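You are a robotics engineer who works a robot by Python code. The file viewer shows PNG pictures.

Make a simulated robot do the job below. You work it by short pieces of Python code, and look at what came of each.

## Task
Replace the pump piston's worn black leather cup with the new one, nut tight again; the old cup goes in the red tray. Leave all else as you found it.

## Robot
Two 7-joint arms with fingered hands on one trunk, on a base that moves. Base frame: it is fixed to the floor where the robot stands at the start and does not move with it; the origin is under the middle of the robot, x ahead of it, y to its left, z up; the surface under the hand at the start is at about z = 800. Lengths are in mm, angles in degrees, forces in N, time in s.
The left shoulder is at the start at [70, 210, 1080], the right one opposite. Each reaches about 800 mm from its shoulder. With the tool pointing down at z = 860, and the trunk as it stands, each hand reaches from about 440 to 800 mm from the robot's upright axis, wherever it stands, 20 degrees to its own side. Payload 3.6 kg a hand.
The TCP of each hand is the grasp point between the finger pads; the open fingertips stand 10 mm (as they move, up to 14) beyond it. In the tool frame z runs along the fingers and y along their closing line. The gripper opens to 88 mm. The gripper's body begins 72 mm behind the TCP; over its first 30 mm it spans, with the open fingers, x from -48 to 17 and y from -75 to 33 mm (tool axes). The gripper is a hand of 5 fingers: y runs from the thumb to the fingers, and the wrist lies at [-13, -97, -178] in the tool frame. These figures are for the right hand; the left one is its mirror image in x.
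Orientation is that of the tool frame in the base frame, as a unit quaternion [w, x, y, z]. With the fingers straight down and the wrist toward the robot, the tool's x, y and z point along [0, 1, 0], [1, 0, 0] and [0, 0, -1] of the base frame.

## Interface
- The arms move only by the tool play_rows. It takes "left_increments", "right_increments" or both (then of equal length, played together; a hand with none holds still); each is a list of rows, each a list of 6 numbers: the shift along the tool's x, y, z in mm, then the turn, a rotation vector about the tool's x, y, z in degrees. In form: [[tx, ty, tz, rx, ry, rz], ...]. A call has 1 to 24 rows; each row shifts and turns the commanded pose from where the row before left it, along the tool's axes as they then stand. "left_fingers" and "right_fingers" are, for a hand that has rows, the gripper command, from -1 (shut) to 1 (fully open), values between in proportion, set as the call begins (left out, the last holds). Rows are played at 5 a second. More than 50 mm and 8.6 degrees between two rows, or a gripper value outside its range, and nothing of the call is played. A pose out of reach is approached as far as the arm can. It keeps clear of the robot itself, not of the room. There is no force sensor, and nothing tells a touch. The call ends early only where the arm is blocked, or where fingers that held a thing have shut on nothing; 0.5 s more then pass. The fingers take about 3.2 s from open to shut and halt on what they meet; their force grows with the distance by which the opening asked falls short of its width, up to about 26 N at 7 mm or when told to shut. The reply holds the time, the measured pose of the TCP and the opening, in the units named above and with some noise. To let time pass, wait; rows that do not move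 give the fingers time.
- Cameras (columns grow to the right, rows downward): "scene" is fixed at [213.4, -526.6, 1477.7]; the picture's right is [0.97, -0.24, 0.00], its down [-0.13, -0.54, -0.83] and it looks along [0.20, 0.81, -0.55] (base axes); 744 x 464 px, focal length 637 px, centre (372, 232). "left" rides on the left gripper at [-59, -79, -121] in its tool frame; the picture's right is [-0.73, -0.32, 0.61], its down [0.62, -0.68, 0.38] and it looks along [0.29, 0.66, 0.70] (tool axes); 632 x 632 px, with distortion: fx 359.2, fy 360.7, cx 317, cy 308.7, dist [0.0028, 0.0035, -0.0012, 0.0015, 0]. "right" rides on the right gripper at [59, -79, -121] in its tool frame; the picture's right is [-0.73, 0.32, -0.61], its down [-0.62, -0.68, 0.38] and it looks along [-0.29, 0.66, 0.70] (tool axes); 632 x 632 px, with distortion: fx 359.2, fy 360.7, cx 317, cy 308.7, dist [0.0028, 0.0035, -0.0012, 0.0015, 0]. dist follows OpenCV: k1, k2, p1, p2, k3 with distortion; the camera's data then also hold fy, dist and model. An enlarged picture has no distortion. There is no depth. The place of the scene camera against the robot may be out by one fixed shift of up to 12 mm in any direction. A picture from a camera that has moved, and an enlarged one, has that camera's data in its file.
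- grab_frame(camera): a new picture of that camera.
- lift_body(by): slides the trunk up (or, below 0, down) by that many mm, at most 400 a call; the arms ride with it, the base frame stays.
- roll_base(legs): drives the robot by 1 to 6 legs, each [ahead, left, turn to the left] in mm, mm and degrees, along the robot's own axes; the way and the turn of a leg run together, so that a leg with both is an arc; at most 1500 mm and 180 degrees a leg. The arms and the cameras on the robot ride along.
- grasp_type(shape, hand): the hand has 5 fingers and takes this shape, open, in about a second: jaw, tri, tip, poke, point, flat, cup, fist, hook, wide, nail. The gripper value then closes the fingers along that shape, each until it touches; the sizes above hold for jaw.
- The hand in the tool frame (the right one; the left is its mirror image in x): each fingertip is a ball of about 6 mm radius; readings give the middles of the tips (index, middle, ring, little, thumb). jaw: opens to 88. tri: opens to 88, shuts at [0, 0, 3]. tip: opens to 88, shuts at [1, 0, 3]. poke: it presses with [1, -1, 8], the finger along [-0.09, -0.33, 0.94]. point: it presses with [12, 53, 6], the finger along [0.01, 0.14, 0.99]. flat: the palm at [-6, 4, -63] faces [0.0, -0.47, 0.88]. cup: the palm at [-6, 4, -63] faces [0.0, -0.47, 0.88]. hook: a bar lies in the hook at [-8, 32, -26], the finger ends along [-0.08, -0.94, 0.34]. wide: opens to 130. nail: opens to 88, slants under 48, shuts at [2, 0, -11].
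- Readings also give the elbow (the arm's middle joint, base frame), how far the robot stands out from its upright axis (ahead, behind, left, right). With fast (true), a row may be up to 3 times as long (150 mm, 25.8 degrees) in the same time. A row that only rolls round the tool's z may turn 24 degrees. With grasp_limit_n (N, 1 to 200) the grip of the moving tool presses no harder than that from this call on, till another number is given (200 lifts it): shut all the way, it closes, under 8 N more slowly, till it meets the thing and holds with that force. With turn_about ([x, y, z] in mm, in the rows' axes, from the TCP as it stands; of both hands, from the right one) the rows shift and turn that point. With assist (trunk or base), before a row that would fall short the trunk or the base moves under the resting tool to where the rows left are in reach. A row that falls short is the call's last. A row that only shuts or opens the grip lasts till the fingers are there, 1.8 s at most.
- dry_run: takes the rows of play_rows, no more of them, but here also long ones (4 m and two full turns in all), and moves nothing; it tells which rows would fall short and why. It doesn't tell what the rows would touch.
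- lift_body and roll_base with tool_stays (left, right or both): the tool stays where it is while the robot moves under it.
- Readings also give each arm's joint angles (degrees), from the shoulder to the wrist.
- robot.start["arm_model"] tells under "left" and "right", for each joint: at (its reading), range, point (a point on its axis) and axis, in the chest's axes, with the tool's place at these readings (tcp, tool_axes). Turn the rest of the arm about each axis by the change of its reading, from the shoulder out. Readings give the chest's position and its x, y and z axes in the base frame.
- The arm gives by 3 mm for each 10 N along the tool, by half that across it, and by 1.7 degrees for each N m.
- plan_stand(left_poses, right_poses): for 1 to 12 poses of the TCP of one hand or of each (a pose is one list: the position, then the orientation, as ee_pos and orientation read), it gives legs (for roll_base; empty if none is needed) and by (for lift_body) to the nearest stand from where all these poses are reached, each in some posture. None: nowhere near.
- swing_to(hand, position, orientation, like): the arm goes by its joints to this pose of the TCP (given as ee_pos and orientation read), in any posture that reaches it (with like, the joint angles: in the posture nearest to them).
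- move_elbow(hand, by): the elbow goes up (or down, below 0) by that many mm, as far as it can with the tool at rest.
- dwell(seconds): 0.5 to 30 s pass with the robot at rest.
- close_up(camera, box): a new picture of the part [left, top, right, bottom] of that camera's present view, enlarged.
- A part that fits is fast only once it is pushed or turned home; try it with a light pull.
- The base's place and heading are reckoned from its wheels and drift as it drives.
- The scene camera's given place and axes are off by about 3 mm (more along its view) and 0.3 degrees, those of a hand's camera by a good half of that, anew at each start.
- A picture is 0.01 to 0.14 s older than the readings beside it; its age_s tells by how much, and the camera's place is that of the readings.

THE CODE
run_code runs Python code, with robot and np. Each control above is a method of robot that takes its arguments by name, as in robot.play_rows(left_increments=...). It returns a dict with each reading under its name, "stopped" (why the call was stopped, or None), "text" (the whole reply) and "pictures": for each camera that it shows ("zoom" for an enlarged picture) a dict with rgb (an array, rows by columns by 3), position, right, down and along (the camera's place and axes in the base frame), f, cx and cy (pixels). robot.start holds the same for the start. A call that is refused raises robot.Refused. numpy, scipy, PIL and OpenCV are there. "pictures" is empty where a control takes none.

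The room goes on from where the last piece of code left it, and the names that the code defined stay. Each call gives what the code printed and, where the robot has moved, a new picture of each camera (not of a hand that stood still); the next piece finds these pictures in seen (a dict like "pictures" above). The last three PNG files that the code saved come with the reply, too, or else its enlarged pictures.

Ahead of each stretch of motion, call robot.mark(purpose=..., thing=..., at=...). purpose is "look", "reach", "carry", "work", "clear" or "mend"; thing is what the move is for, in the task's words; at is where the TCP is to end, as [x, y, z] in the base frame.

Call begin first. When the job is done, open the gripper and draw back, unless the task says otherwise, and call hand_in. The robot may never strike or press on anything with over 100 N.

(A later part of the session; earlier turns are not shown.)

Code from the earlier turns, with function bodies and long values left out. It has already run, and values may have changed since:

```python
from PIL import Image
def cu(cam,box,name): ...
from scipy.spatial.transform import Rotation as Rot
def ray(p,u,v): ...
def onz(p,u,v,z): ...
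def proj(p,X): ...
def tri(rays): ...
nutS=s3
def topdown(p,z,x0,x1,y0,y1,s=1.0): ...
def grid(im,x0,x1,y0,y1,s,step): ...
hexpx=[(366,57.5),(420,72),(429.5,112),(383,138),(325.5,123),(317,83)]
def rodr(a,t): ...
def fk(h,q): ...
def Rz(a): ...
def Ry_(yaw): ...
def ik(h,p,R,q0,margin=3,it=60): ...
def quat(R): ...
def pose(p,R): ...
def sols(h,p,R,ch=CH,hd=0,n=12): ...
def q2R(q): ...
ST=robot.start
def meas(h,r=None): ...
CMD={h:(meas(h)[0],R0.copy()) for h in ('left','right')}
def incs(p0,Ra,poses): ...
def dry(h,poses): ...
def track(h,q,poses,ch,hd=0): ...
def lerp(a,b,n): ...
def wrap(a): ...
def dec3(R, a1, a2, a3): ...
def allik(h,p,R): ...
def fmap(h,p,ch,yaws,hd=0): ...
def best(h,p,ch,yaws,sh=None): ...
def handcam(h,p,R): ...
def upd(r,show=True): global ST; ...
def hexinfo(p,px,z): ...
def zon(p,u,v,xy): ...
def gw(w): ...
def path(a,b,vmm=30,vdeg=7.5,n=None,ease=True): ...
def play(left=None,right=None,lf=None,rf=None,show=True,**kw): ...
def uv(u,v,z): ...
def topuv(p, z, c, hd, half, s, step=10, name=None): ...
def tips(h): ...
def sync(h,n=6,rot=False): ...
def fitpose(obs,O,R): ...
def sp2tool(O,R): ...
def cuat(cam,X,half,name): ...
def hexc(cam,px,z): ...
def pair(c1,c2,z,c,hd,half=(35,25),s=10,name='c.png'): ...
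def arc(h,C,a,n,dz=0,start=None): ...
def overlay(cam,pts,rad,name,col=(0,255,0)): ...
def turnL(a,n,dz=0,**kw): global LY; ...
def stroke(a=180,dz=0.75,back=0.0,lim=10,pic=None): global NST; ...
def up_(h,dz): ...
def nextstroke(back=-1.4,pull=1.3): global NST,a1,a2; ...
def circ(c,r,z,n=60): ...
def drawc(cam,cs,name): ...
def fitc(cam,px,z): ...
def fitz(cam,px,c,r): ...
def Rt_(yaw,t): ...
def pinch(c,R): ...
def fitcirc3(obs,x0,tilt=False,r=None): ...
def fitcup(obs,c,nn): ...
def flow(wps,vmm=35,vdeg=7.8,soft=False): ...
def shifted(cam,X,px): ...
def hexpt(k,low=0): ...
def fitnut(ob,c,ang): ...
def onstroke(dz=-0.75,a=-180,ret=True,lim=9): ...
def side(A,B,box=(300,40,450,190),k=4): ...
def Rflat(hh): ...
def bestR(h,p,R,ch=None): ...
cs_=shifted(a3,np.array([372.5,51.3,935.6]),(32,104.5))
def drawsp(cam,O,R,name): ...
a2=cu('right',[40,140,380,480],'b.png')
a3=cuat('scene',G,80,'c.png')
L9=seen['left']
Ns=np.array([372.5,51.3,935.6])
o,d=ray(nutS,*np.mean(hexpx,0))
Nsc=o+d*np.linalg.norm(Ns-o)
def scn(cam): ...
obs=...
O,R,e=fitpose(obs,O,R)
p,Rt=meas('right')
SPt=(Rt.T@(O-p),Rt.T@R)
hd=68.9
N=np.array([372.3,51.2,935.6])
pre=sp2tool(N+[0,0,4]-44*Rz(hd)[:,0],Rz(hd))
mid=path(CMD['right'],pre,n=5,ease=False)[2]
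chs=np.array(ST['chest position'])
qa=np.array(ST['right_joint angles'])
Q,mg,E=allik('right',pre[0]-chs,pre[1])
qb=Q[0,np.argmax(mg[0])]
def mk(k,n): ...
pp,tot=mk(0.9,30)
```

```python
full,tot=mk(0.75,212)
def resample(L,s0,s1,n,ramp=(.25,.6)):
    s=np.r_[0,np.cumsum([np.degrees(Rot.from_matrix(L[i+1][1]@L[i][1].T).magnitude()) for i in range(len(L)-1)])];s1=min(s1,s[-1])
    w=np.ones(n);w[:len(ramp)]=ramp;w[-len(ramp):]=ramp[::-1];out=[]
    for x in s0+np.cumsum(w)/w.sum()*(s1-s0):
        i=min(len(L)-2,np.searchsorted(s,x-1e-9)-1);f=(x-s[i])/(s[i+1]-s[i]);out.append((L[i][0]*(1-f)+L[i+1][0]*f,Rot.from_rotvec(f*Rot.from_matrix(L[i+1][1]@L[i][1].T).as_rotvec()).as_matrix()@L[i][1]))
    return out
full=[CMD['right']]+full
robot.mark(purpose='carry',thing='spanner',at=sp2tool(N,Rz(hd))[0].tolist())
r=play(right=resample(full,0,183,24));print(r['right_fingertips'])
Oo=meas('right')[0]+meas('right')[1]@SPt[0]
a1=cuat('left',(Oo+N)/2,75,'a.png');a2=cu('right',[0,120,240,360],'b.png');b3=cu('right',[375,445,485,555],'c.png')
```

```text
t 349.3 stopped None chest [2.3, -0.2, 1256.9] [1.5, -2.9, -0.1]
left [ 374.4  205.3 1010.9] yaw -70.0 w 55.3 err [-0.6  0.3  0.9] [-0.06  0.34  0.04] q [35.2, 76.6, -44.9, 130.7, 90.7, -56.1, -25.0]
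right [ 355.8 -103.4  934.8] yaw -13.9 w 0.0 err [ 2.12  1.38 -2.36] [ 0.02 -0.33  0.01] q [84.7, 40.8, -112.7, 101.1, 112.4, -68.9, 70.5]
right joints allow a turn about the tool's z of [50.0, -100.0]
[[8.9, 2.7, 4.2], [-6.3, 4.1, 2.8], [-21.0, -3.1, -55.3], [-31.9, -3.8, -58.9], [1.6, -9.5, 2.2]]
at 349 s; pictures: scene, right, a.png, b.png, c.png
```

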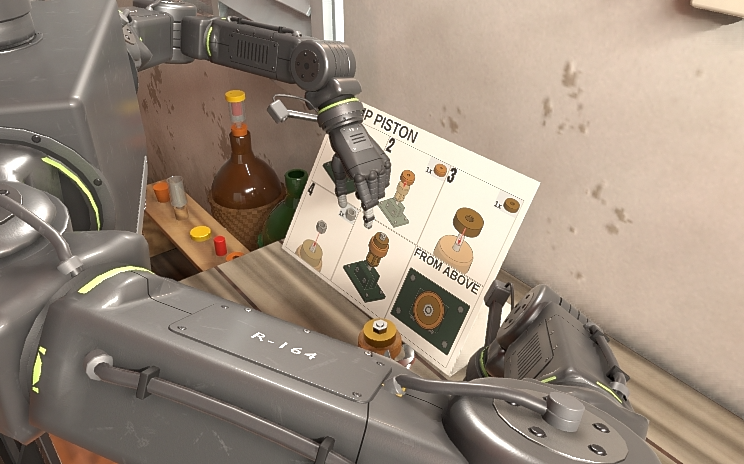

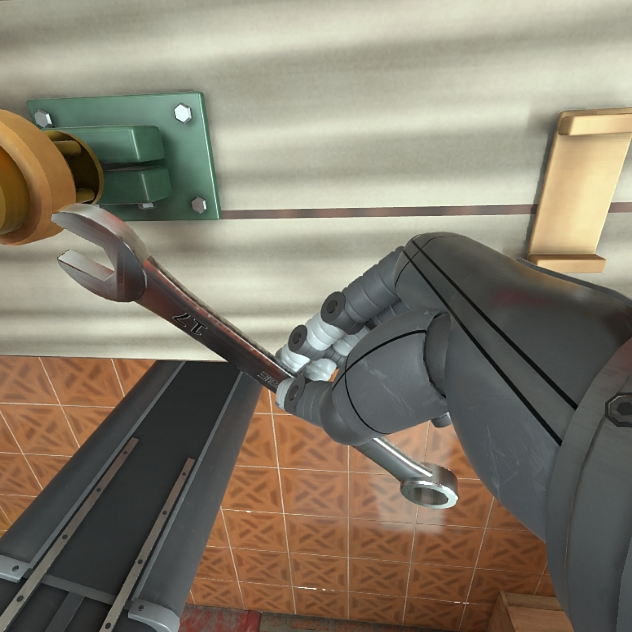

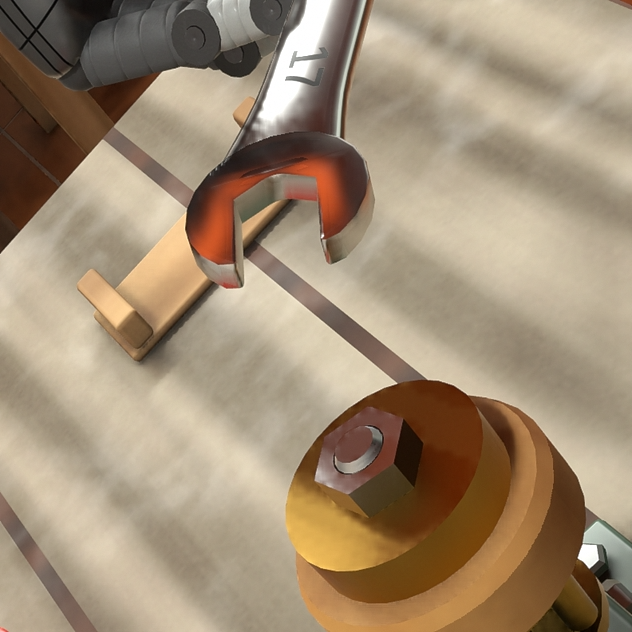

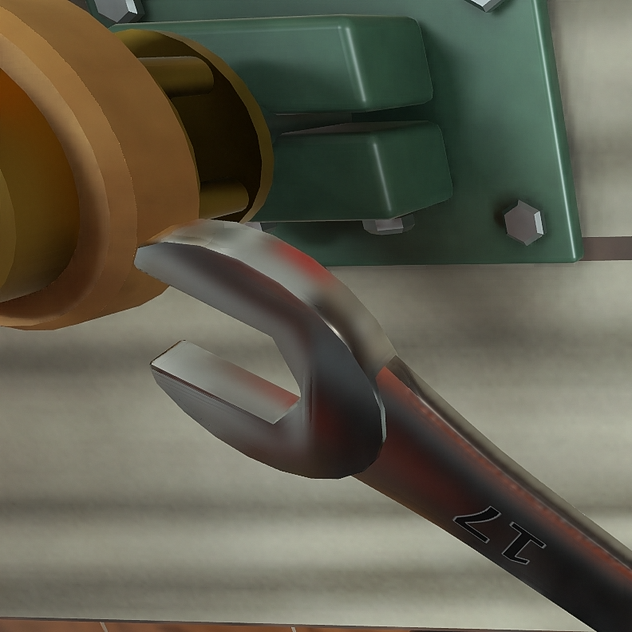

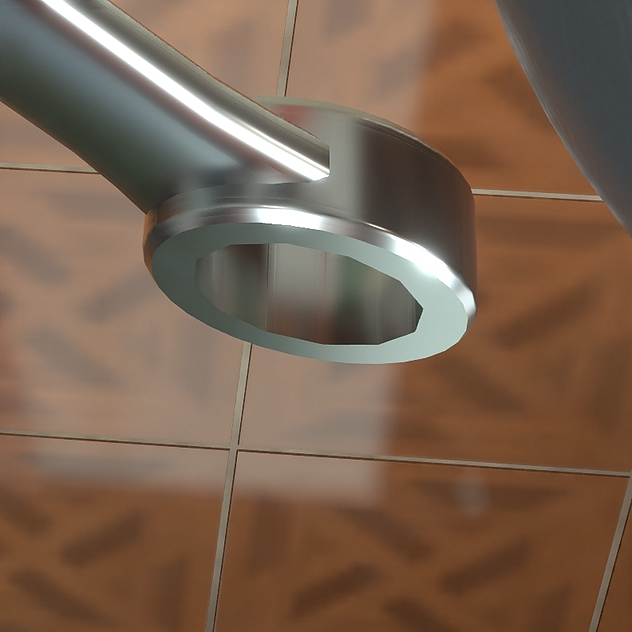

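```python
obs=[(a2,0,(136,265)),(a2,1,(273,338)),(a2,2,(274,423)),(a2,3,(152,363)),(a2,5,(499,536)),(b3,4,(309,294)),(a1,0,(235,263)),(a1,1,(233,202)),(a1,2,(317,178)),(a1,3,(325,236)),(a1,5,(305,68))]
p,Rt=meas('right');O,R,e=fitpose(obs,p+Rt@SPt[0],Rt@SPt[1]);SPt=(Rt.T@(O-p),Rt.T@R);print(e,SPt[0]);print(SPt[1]@Rz(-15))
print('nut from left',onz(a1,358,449,935.6))
off=CMD['right'][0]-p
tg=sp2tool(N+[0,0,2.0]-29*Rz(hd)[:,0],Rz(hd));tg=(tg[0]+off*0.8,tg[1])
pp=path(CMD['right'],tg,vmm=10,vdeg=5);print([ (np.linalg.norm((a+b@SPt[0]-N)[:2]).round(),(a+b@SPt[0])[2].round()) for a,b in pp])
r=play(right=pp);print(r['right_fingertips'])
a1=cuat('left',N+[-4,-12,0],45,'a.png');a2=cu('right',[0,130,200,330],'b.png');pair(a1,a2,N[2],N,hd,half=(45,25),s=9)
```

```text
0.6422625596774616 [89.84 -9.95  8.75]
[[ 1.   -0.01 -0.02]
 [-0.02 -0.07 -1.  ]
 [ 0.01  1.   -0.07]]
nut from left [372.17  49.32 935.6 ]
[(np.float64(65.0), np.float64(947.0)), (np.float64(59.0), np.float64(947.0)), (np.float64(53.0), np.float64(946.0)), (np.float64(48.0), np.float64(945.0)), (np.float64(42.0), np.float64(943.0)), (np.float64(37.0), np.float64(942.0)), (np.float64(33.0), np.float64(940.0)), (np.float64(31.0), np.float64(939.0))]
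t 351.4 stopped None chest [2.2, -0.1, 1256.9] [1.5, -2.9, -0.1]
left [ 374.4  205.4 1010.9] yaw -70.0 w 55.3 err [-0.6  0.4  0.9] [-0.06  0.34  0.04] q [35.2, 76.6, -44.9, 130.7, 90.7, -56.1, -25.0]
right [314.9 -54.7 931.1] yaw -55.1 w 0.0 err [ 0.74  0.22 -1.15] [-0.26 -0.11 -0.03] q [74.7, 40.1, -109.5, 99.3, 126.2, -65.1, 77.7]
right joints allow a turn about the tool's z of [40.0, -120.0]
[[8.9, 2.7, 4.2], [-6.3, 4.1, 2.8], [-21.0, -3.1, -55.3], [-31.9, -3.8, -58.9], [1.6, -9.5, 2.2]]
at 351 s; pictures: scene, right, a.png, b.png, c.png
```

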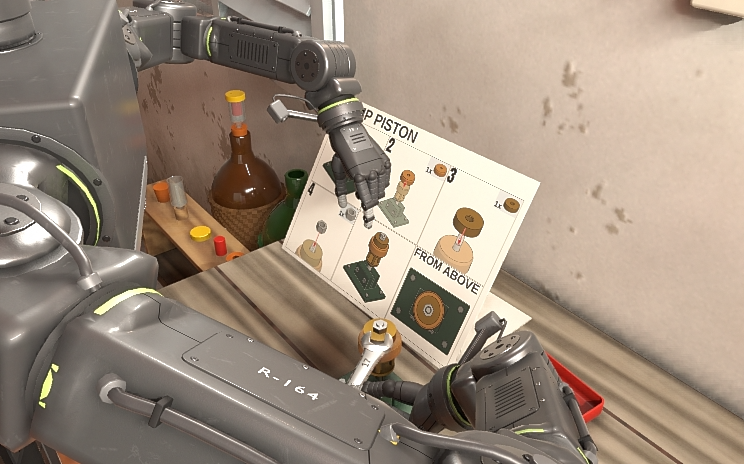

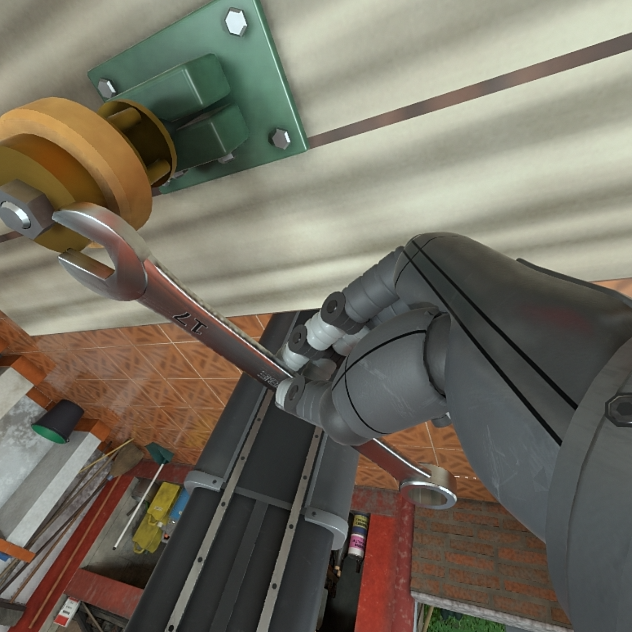

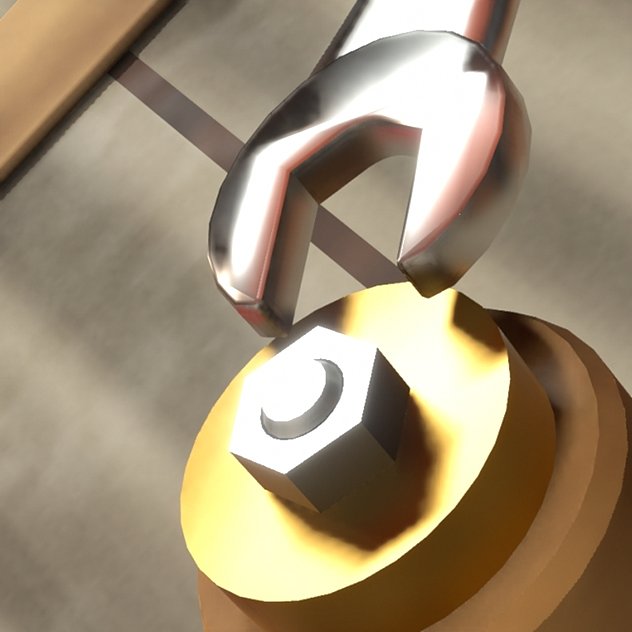

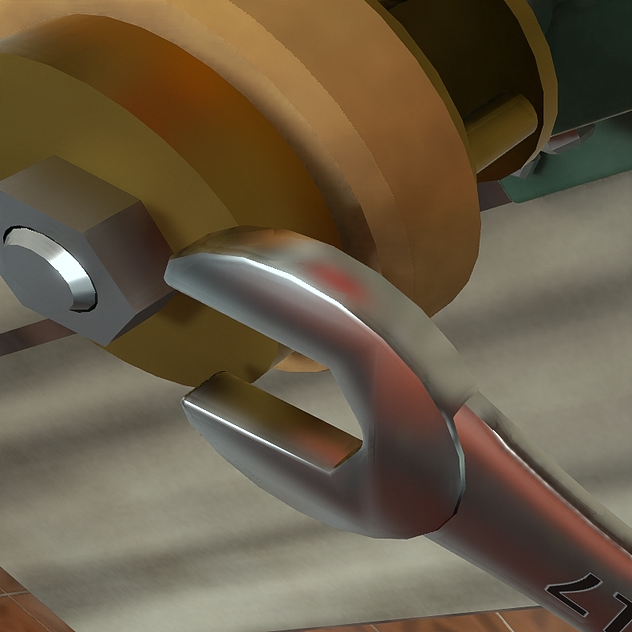

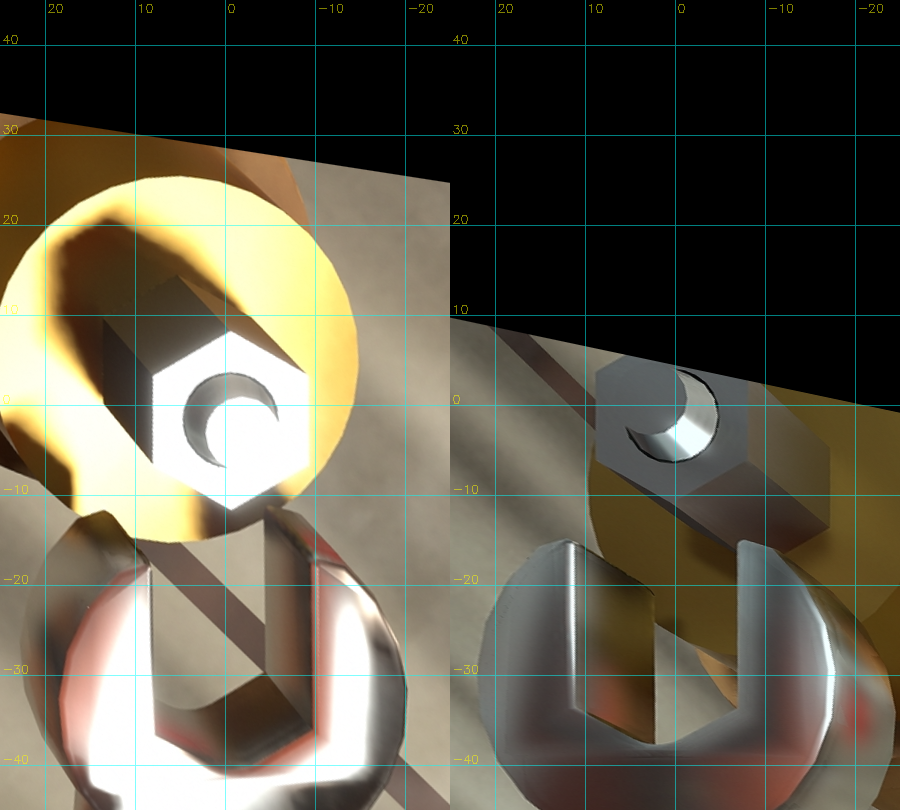

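```python
p0,Rc=CMD['right'];Rh=Rz(hd)
r=play(right=[(p0+Rh@[a,-0.4*min(1,a/6),-0.6*min(1,a/6)],Rc) for a in (2,6,10,14,18,22,25.5,27.8)]);print(r['right_fingertips'])
a1=cuat('left',N+[-2,-6,0],45,'a.png');a2=cu('right',[0,130,200,330],'b.png');pair(a1,a2,N[2],N,hd)
```

```text
t 353.4 stopped None chest [2.0, -0.5, 1256.9] [1.5, -2.9, -0.1]
left [ 374.2  205.1 1011. ] yaw -70.0 w 55.3 err [-0.8  0.1  1. ] [-0.06  0.34  0.04] q [35.2, 76.6, -44.9, 130.7, 90.7, -56.1, -25.0]
right [325.4 -29.5 930.3] yaw -54.3 w 0.0 err [ 0.86 -0.37 -1.35] [-0.29 -0.23 -0.13] q [74.0, 35.3, -108.2, 95.6, 126.8, -65.2, 79.0]
right joints allow a turn about the tool's z of [40.0, -120.0]
[[8.7, 3.7, 3.9], [-6.3, 4.1, 2.8], [-21.0, -3.1, -55.3], [-31.9, -3.8, -58.9], [0.7, -9.2, 2.0]]
at 353 s; pictures: scene, right, a.png, b.png, c.png
```

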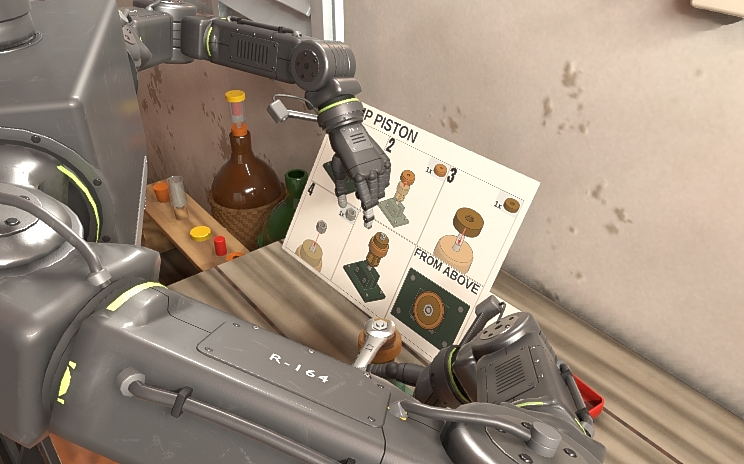

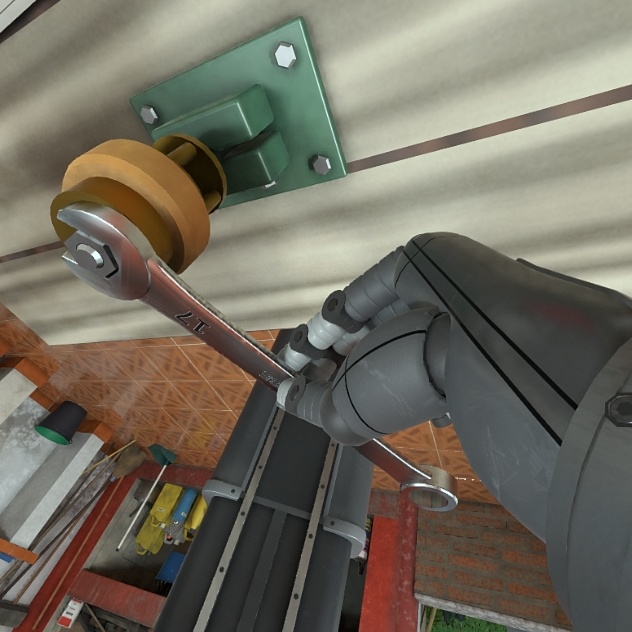

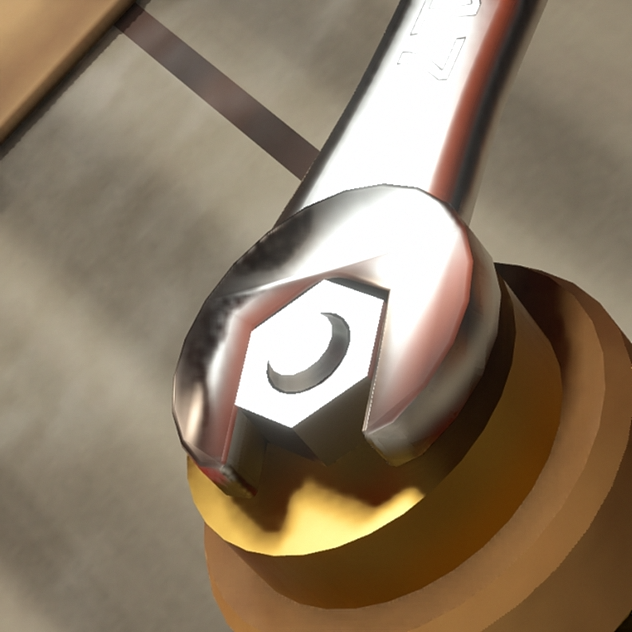

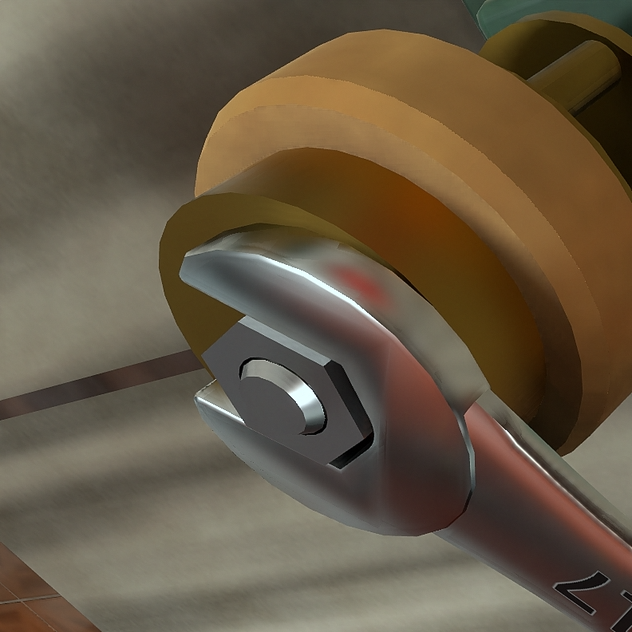

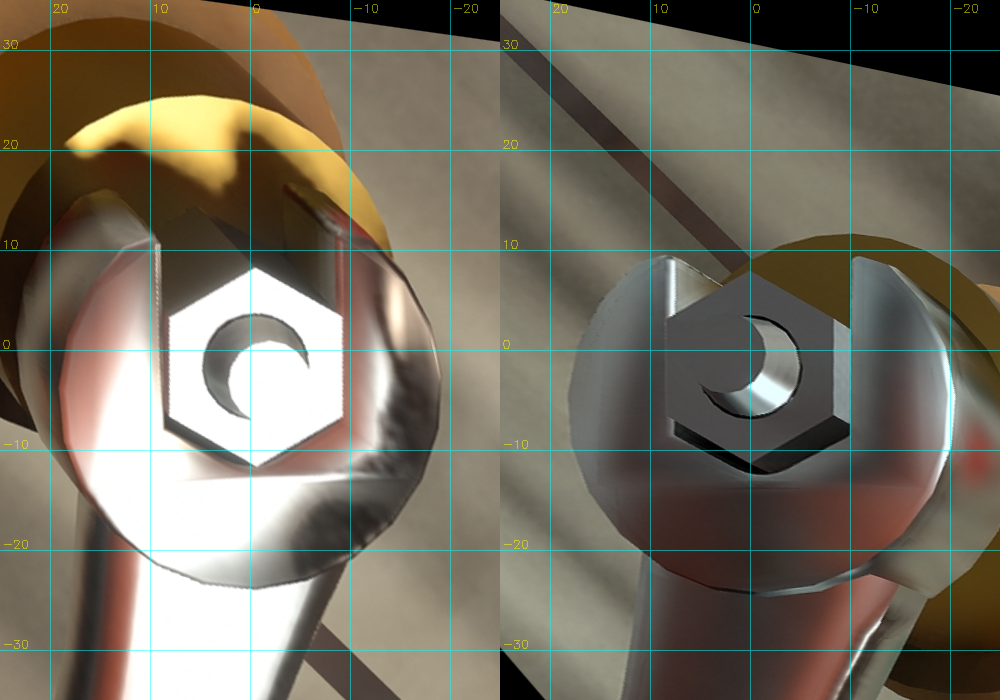

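```python
p,Rt=meas('right');C=CMD['right'][0]+(N+Rz(hd)@[-1.6,0,0]-p)+0.5*Rz(hd)[:,0];E0=CMD['right'][1].T@(p-CMD['right'][0]);TA=0
LBX=[332,172,422,262];n0=cu('left',LBX,'a.png');rs0=cu('right',[230,320,350,440],'b.png')
robot.mark(purpose='work',thing='nut',at=arc('right',C,-20,1)[0][0].tolist())
def tighten(a,n,**kw):
    global TA,a1,a2
    r=play(right=arc('right',C,a,n),show=False,**kw);TA+=a;p,R=meas('right')
    print('turned',TA,'give(tool)',CMD['right'][1].T@(p-CMD['right'][0])-E0,'rot',Rot.from_matrix(R@CMD['right'][1].T).as_rotvec(degrees=True),np.array(r['right_fingertips'])[[0,1,4]].tolist())
    a1=cu('left',LBX,'a.png');a2=cu('right',[0,130,200,330],'a.png');b=cu('right',[230,320,350,440],'b.png');Image.fromarray(np.hstack([rs0['rgb'],b['rgb']])).save('b.png');pair(a1,a2,N[2],N,hd,half=(25,25))
tighten(-9,5,grasp_limit_n=20)
```

```text
turned -9 give(tool) [-0.12 -0.07 -0.35] rot [-0.23 -0.09  0.05] [[7.3, 2.6, 4.3], [-6.6, 3.8, 3.3], [1.1, -7.8, 1.8]]
at 355 s; pictures: scene, right, a.png, b.png, c.png
```

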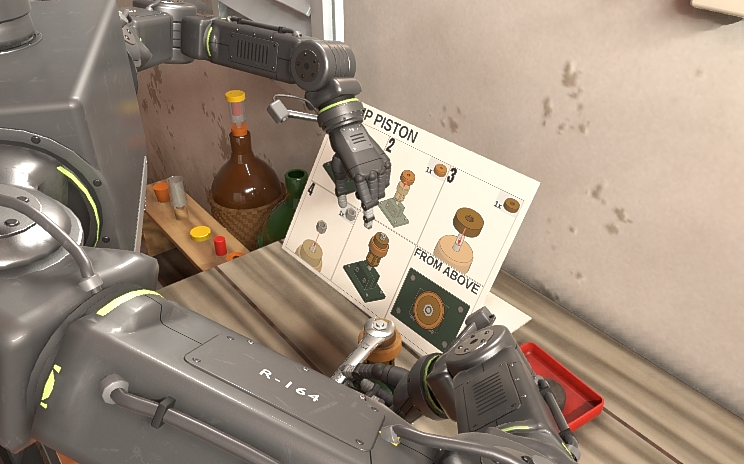

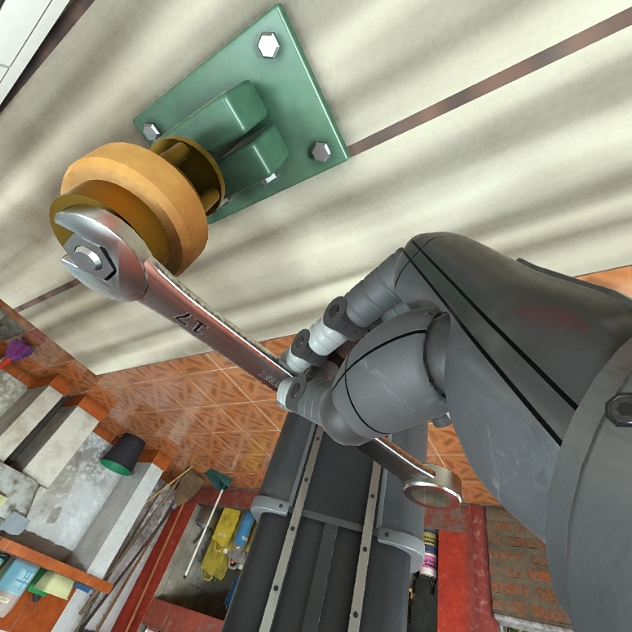

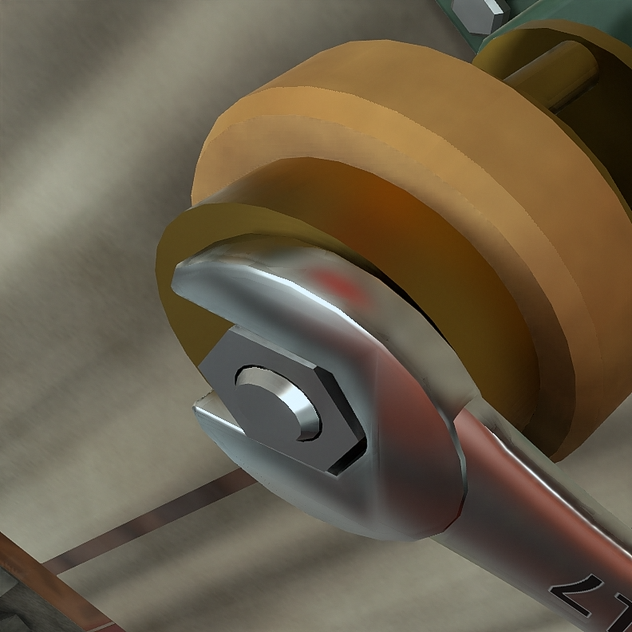

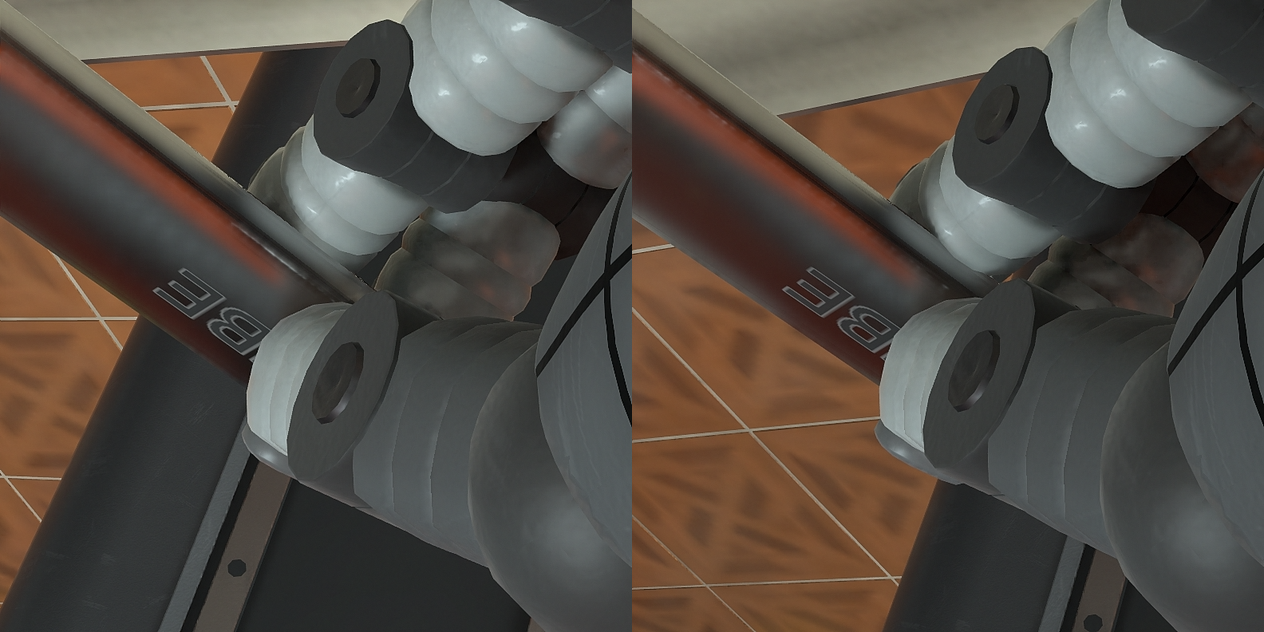

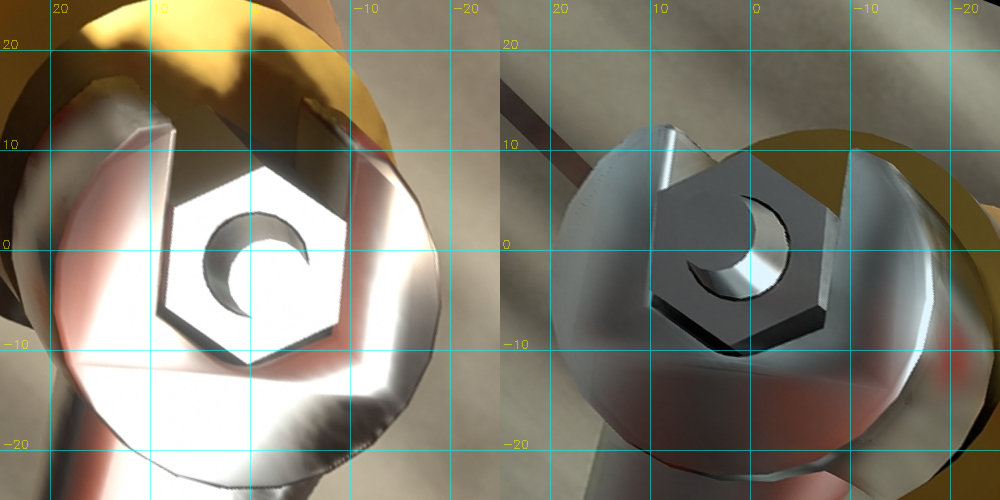

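```python
tighten(-11,5)
```

```text
turned -20 give(tool) [-0.13 -0.78 -1.71] rot [-0.16 -0.29  0.23] [[4.9, 4.1, 3.6], [-7.4, 3.6, 2.6], [0.5, -8.2, 2.2]]
at 357 s; pictures: scene, right, a.png, b.png, c.png
```

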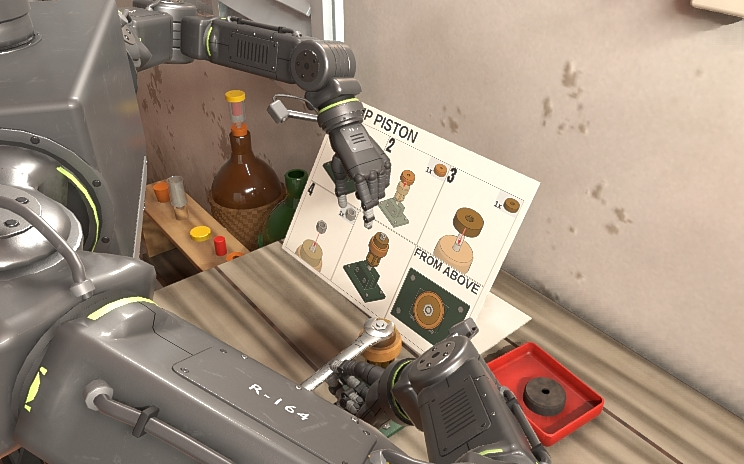

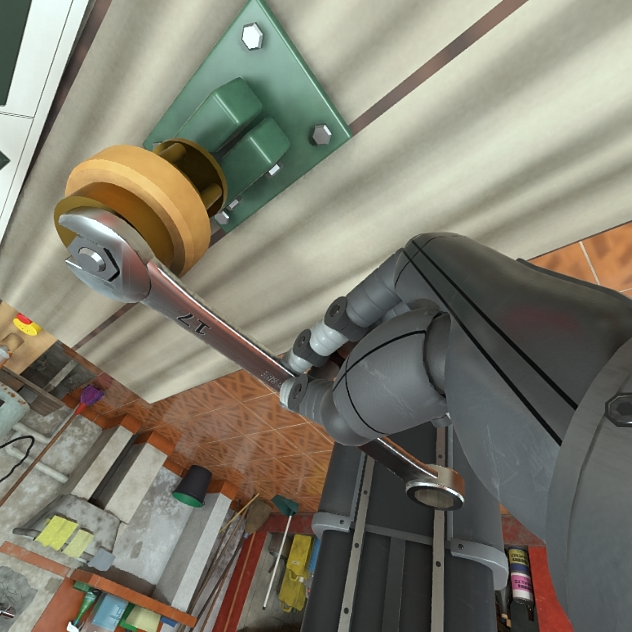

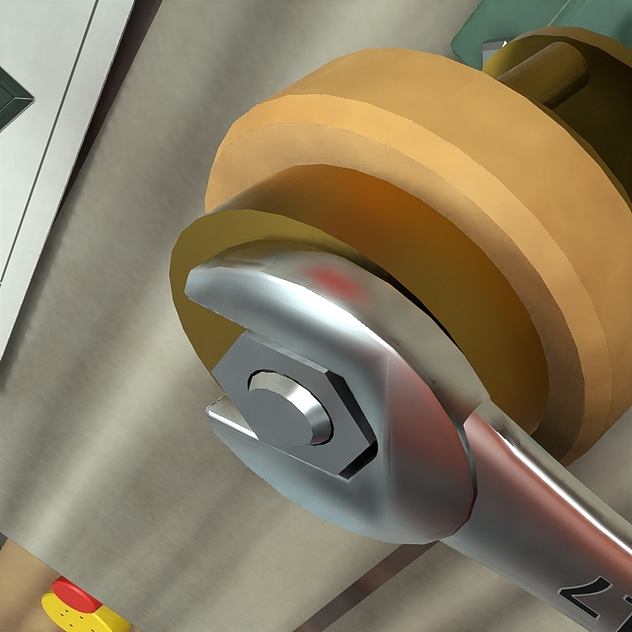

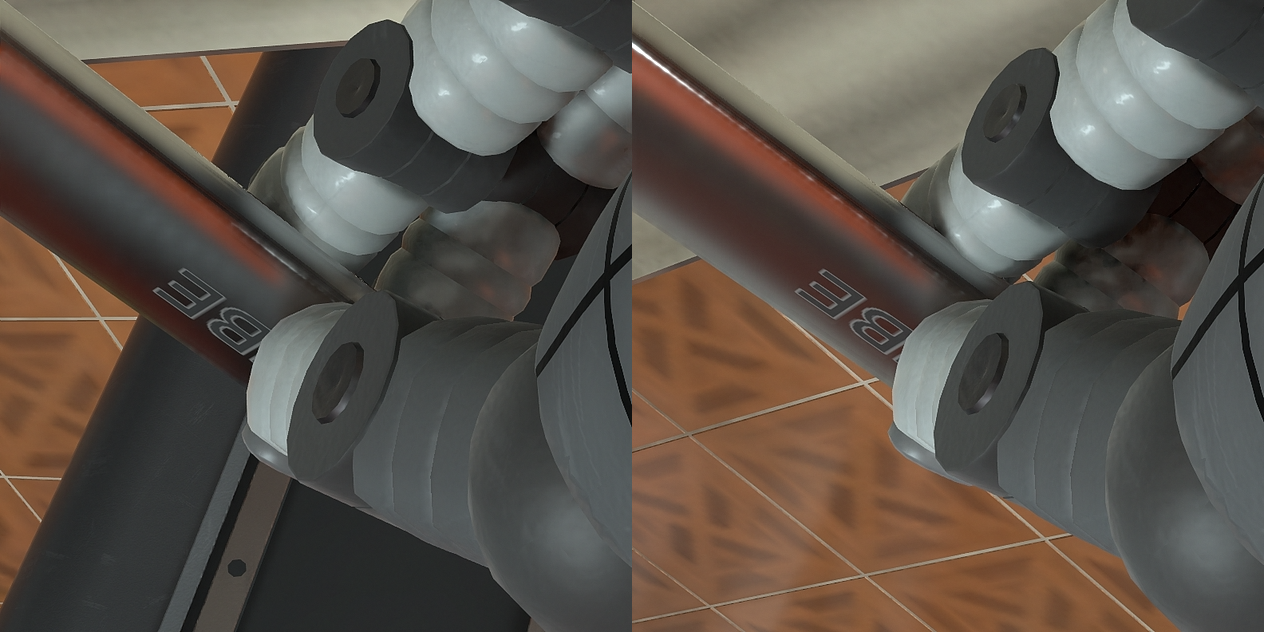

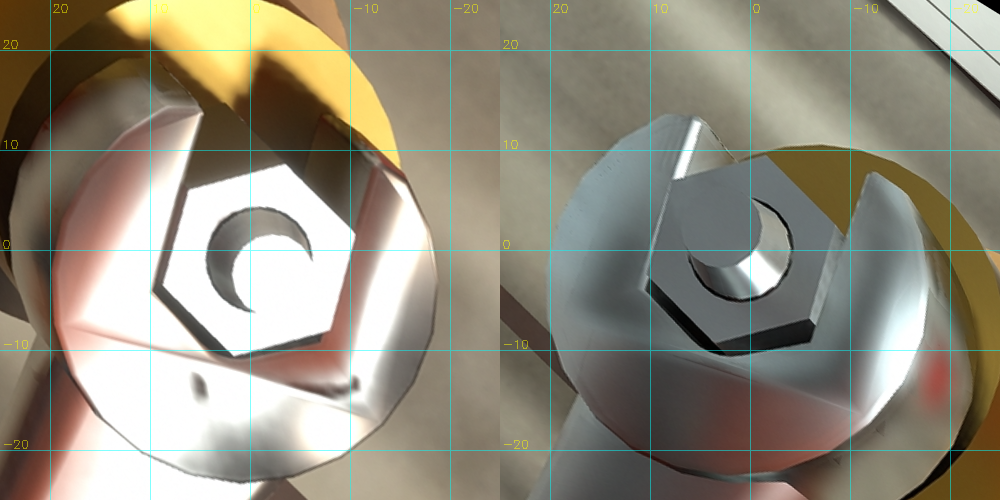

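```python
tighten(-11,5)
```

```text
turned -31 give(tool) [-0.71  0.47 -0.69] rot [-0.11  0.05  0.09] [[4.9, 4.1, 3.6], [-7.6, 3.7, 2.9], [0.5, -8.2, 2.2]]
at 358 s; pictures: scene, right, a.png, b.png, c.png
```

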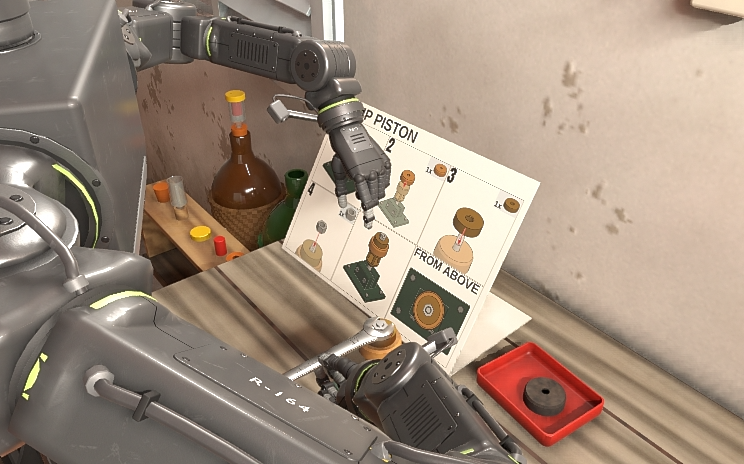

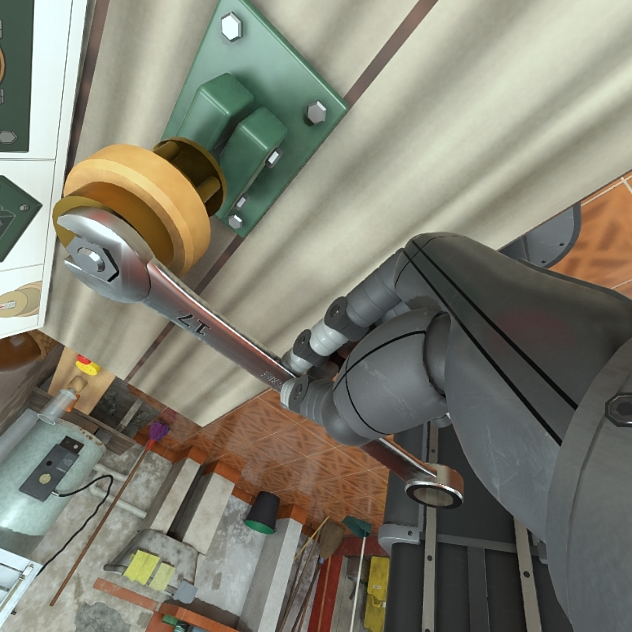

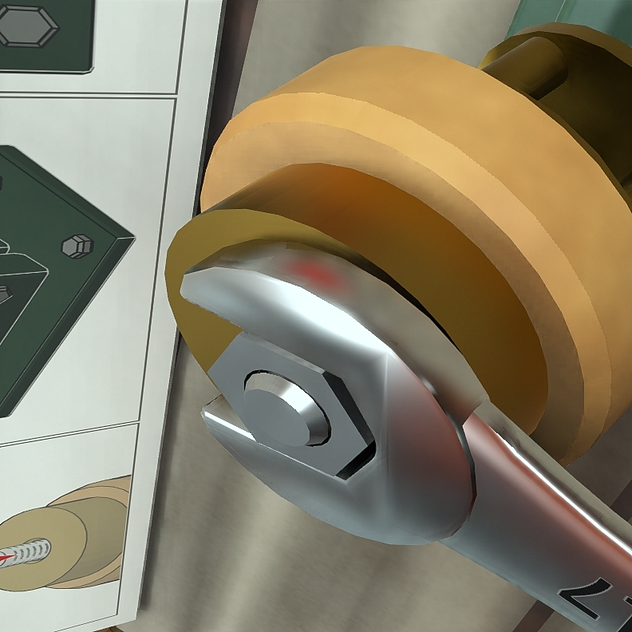

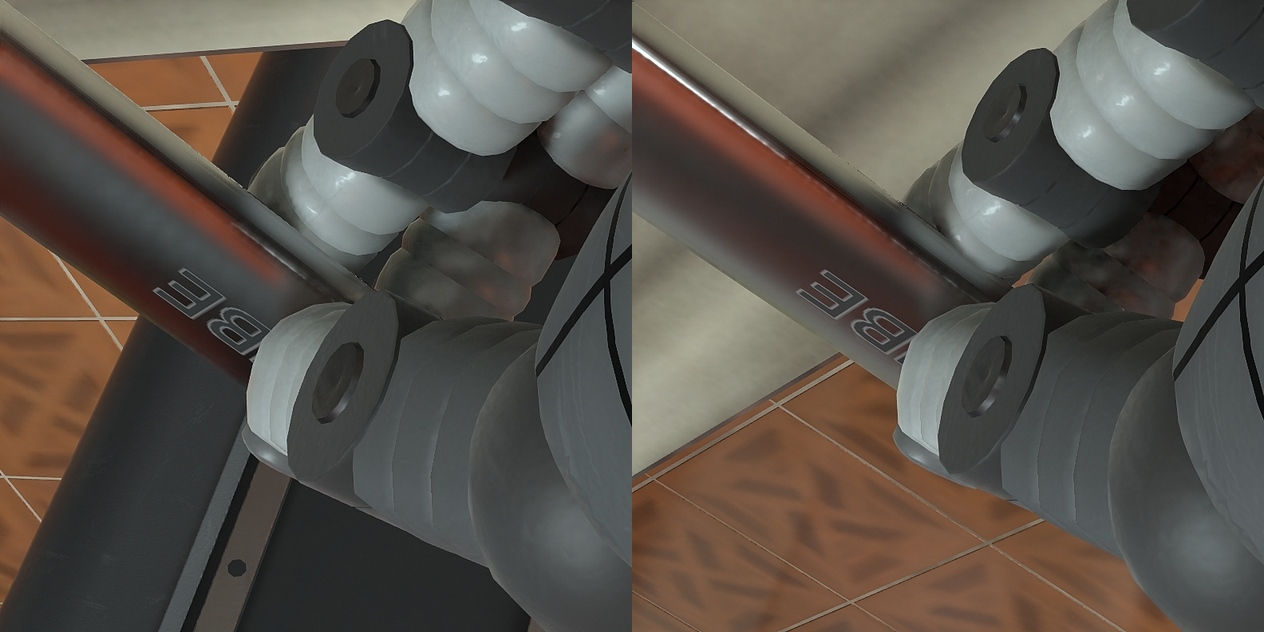

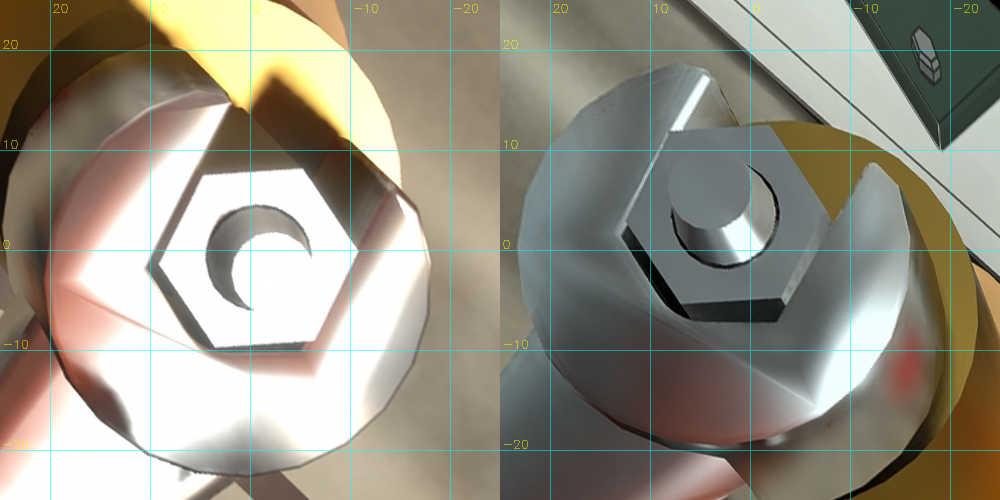

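```python
import inspect
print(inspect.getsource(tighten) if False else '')
print(CMD['right'][0], meas('right')[0], TA, hd, C)
print(ST.keys() if hasattr(ST,'keys') else ST)
import dis
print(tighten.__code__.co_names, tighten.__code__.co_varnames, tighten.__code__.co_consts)
for c in ('scene','left','right'):
    r=robot.grab_frame(camera=c)
    from PIL import Image
    Image.fromarray(r['pictures'][c]['rgb']).save(f'now_{c}.png')
```

```text
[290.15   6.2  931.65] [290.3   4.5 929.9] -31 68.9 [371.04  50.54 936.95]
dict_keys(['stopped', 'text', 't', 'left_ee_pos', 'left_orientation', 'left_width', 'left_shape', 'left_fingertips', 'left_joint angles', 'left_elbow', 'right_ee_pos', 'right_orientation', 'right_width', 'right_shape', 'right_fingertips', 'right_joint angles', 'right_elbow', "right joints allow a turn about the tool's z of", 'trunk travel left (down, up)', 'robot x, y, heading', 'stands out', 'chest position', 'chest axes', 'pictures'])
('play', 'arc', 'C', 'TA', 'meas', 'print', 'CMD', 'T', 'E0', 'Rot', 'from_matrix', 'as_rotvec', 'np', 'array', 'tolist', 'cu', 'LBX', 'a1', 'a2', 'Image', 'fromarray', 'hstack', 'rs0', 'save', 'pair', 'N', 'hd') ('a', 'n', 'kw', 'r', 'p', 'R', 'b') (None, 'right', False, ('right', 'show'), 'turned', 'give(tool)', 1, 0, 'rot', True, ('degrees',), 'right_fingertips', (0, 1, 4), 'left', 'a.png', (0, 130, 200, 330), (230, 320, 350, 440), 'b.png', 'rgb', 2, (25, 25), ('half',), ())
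at 358 s; pictures: now_scene.png, now_left.png, now_right.png
```

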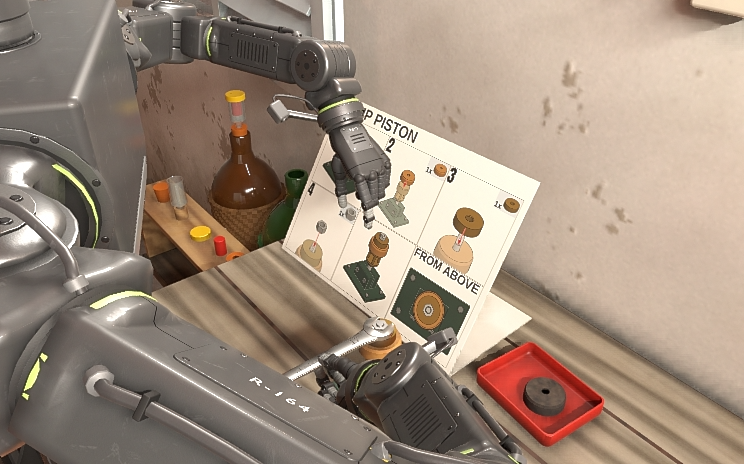

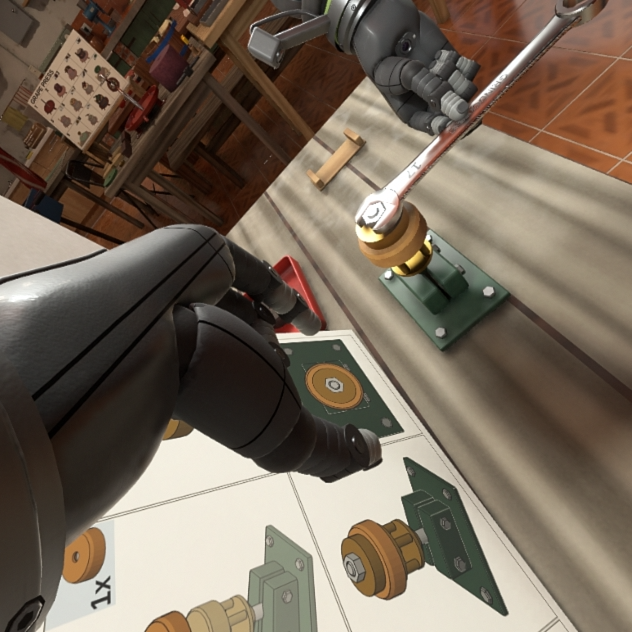

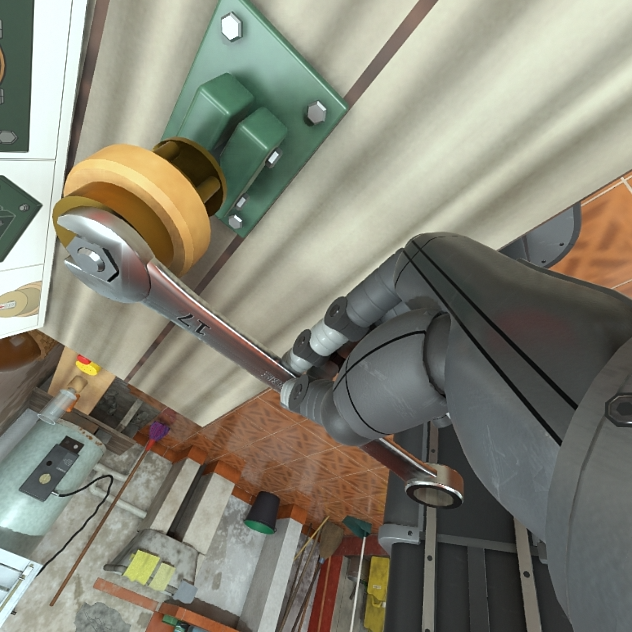

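```python
print(ST['stands out'], ST['right_joint angles'])
ps=arc('right',C,-10,4)
print(dry('right',arc('right',C,-34,8)))
robot.mark(purpose='work',thing='nut',at=[float(x) for x in ps[-1][0]])
tighten(-10,4)
```

```text
[430.0, 267.0, 575.0, 478.0] [76.7, 44.0, -119.4, 119.1, 111.8, -27.4, 113.6]
{'stopped': None, 'text': 'every row is in reach\nright fingertips at the last pose, as now bent (base frame): [[287.0, 62.0, 926.0], [274.0, 63.0, 927.0], [249.0, 10.0, 939.0], [238.0, 8.0, 939.0], [281.0, 62.0, 938.0]]', 'every row is in reach': '', 'right fingertips at the last pose, as now bent (base frame)': [[287.0, 62.0, 926.0], [274.0, 63.0, 927.0], [249.0, 10.0, 939.0], [238.0, 8.0, 939.0], [281.0, 62.0, 938.0]], 'pictures': {}}
turned -41 give(tool) [ 0.03  0.73 -3.22] rot [ 0.11 -0.21  0.  ] [[4.9, 4.1, 3.6], [-9.2, 3.9, 3.6], [-1.0, -7.4, 1.5]]
at 360 s; pictures: scene, right, a.png, b.png, c.png
```

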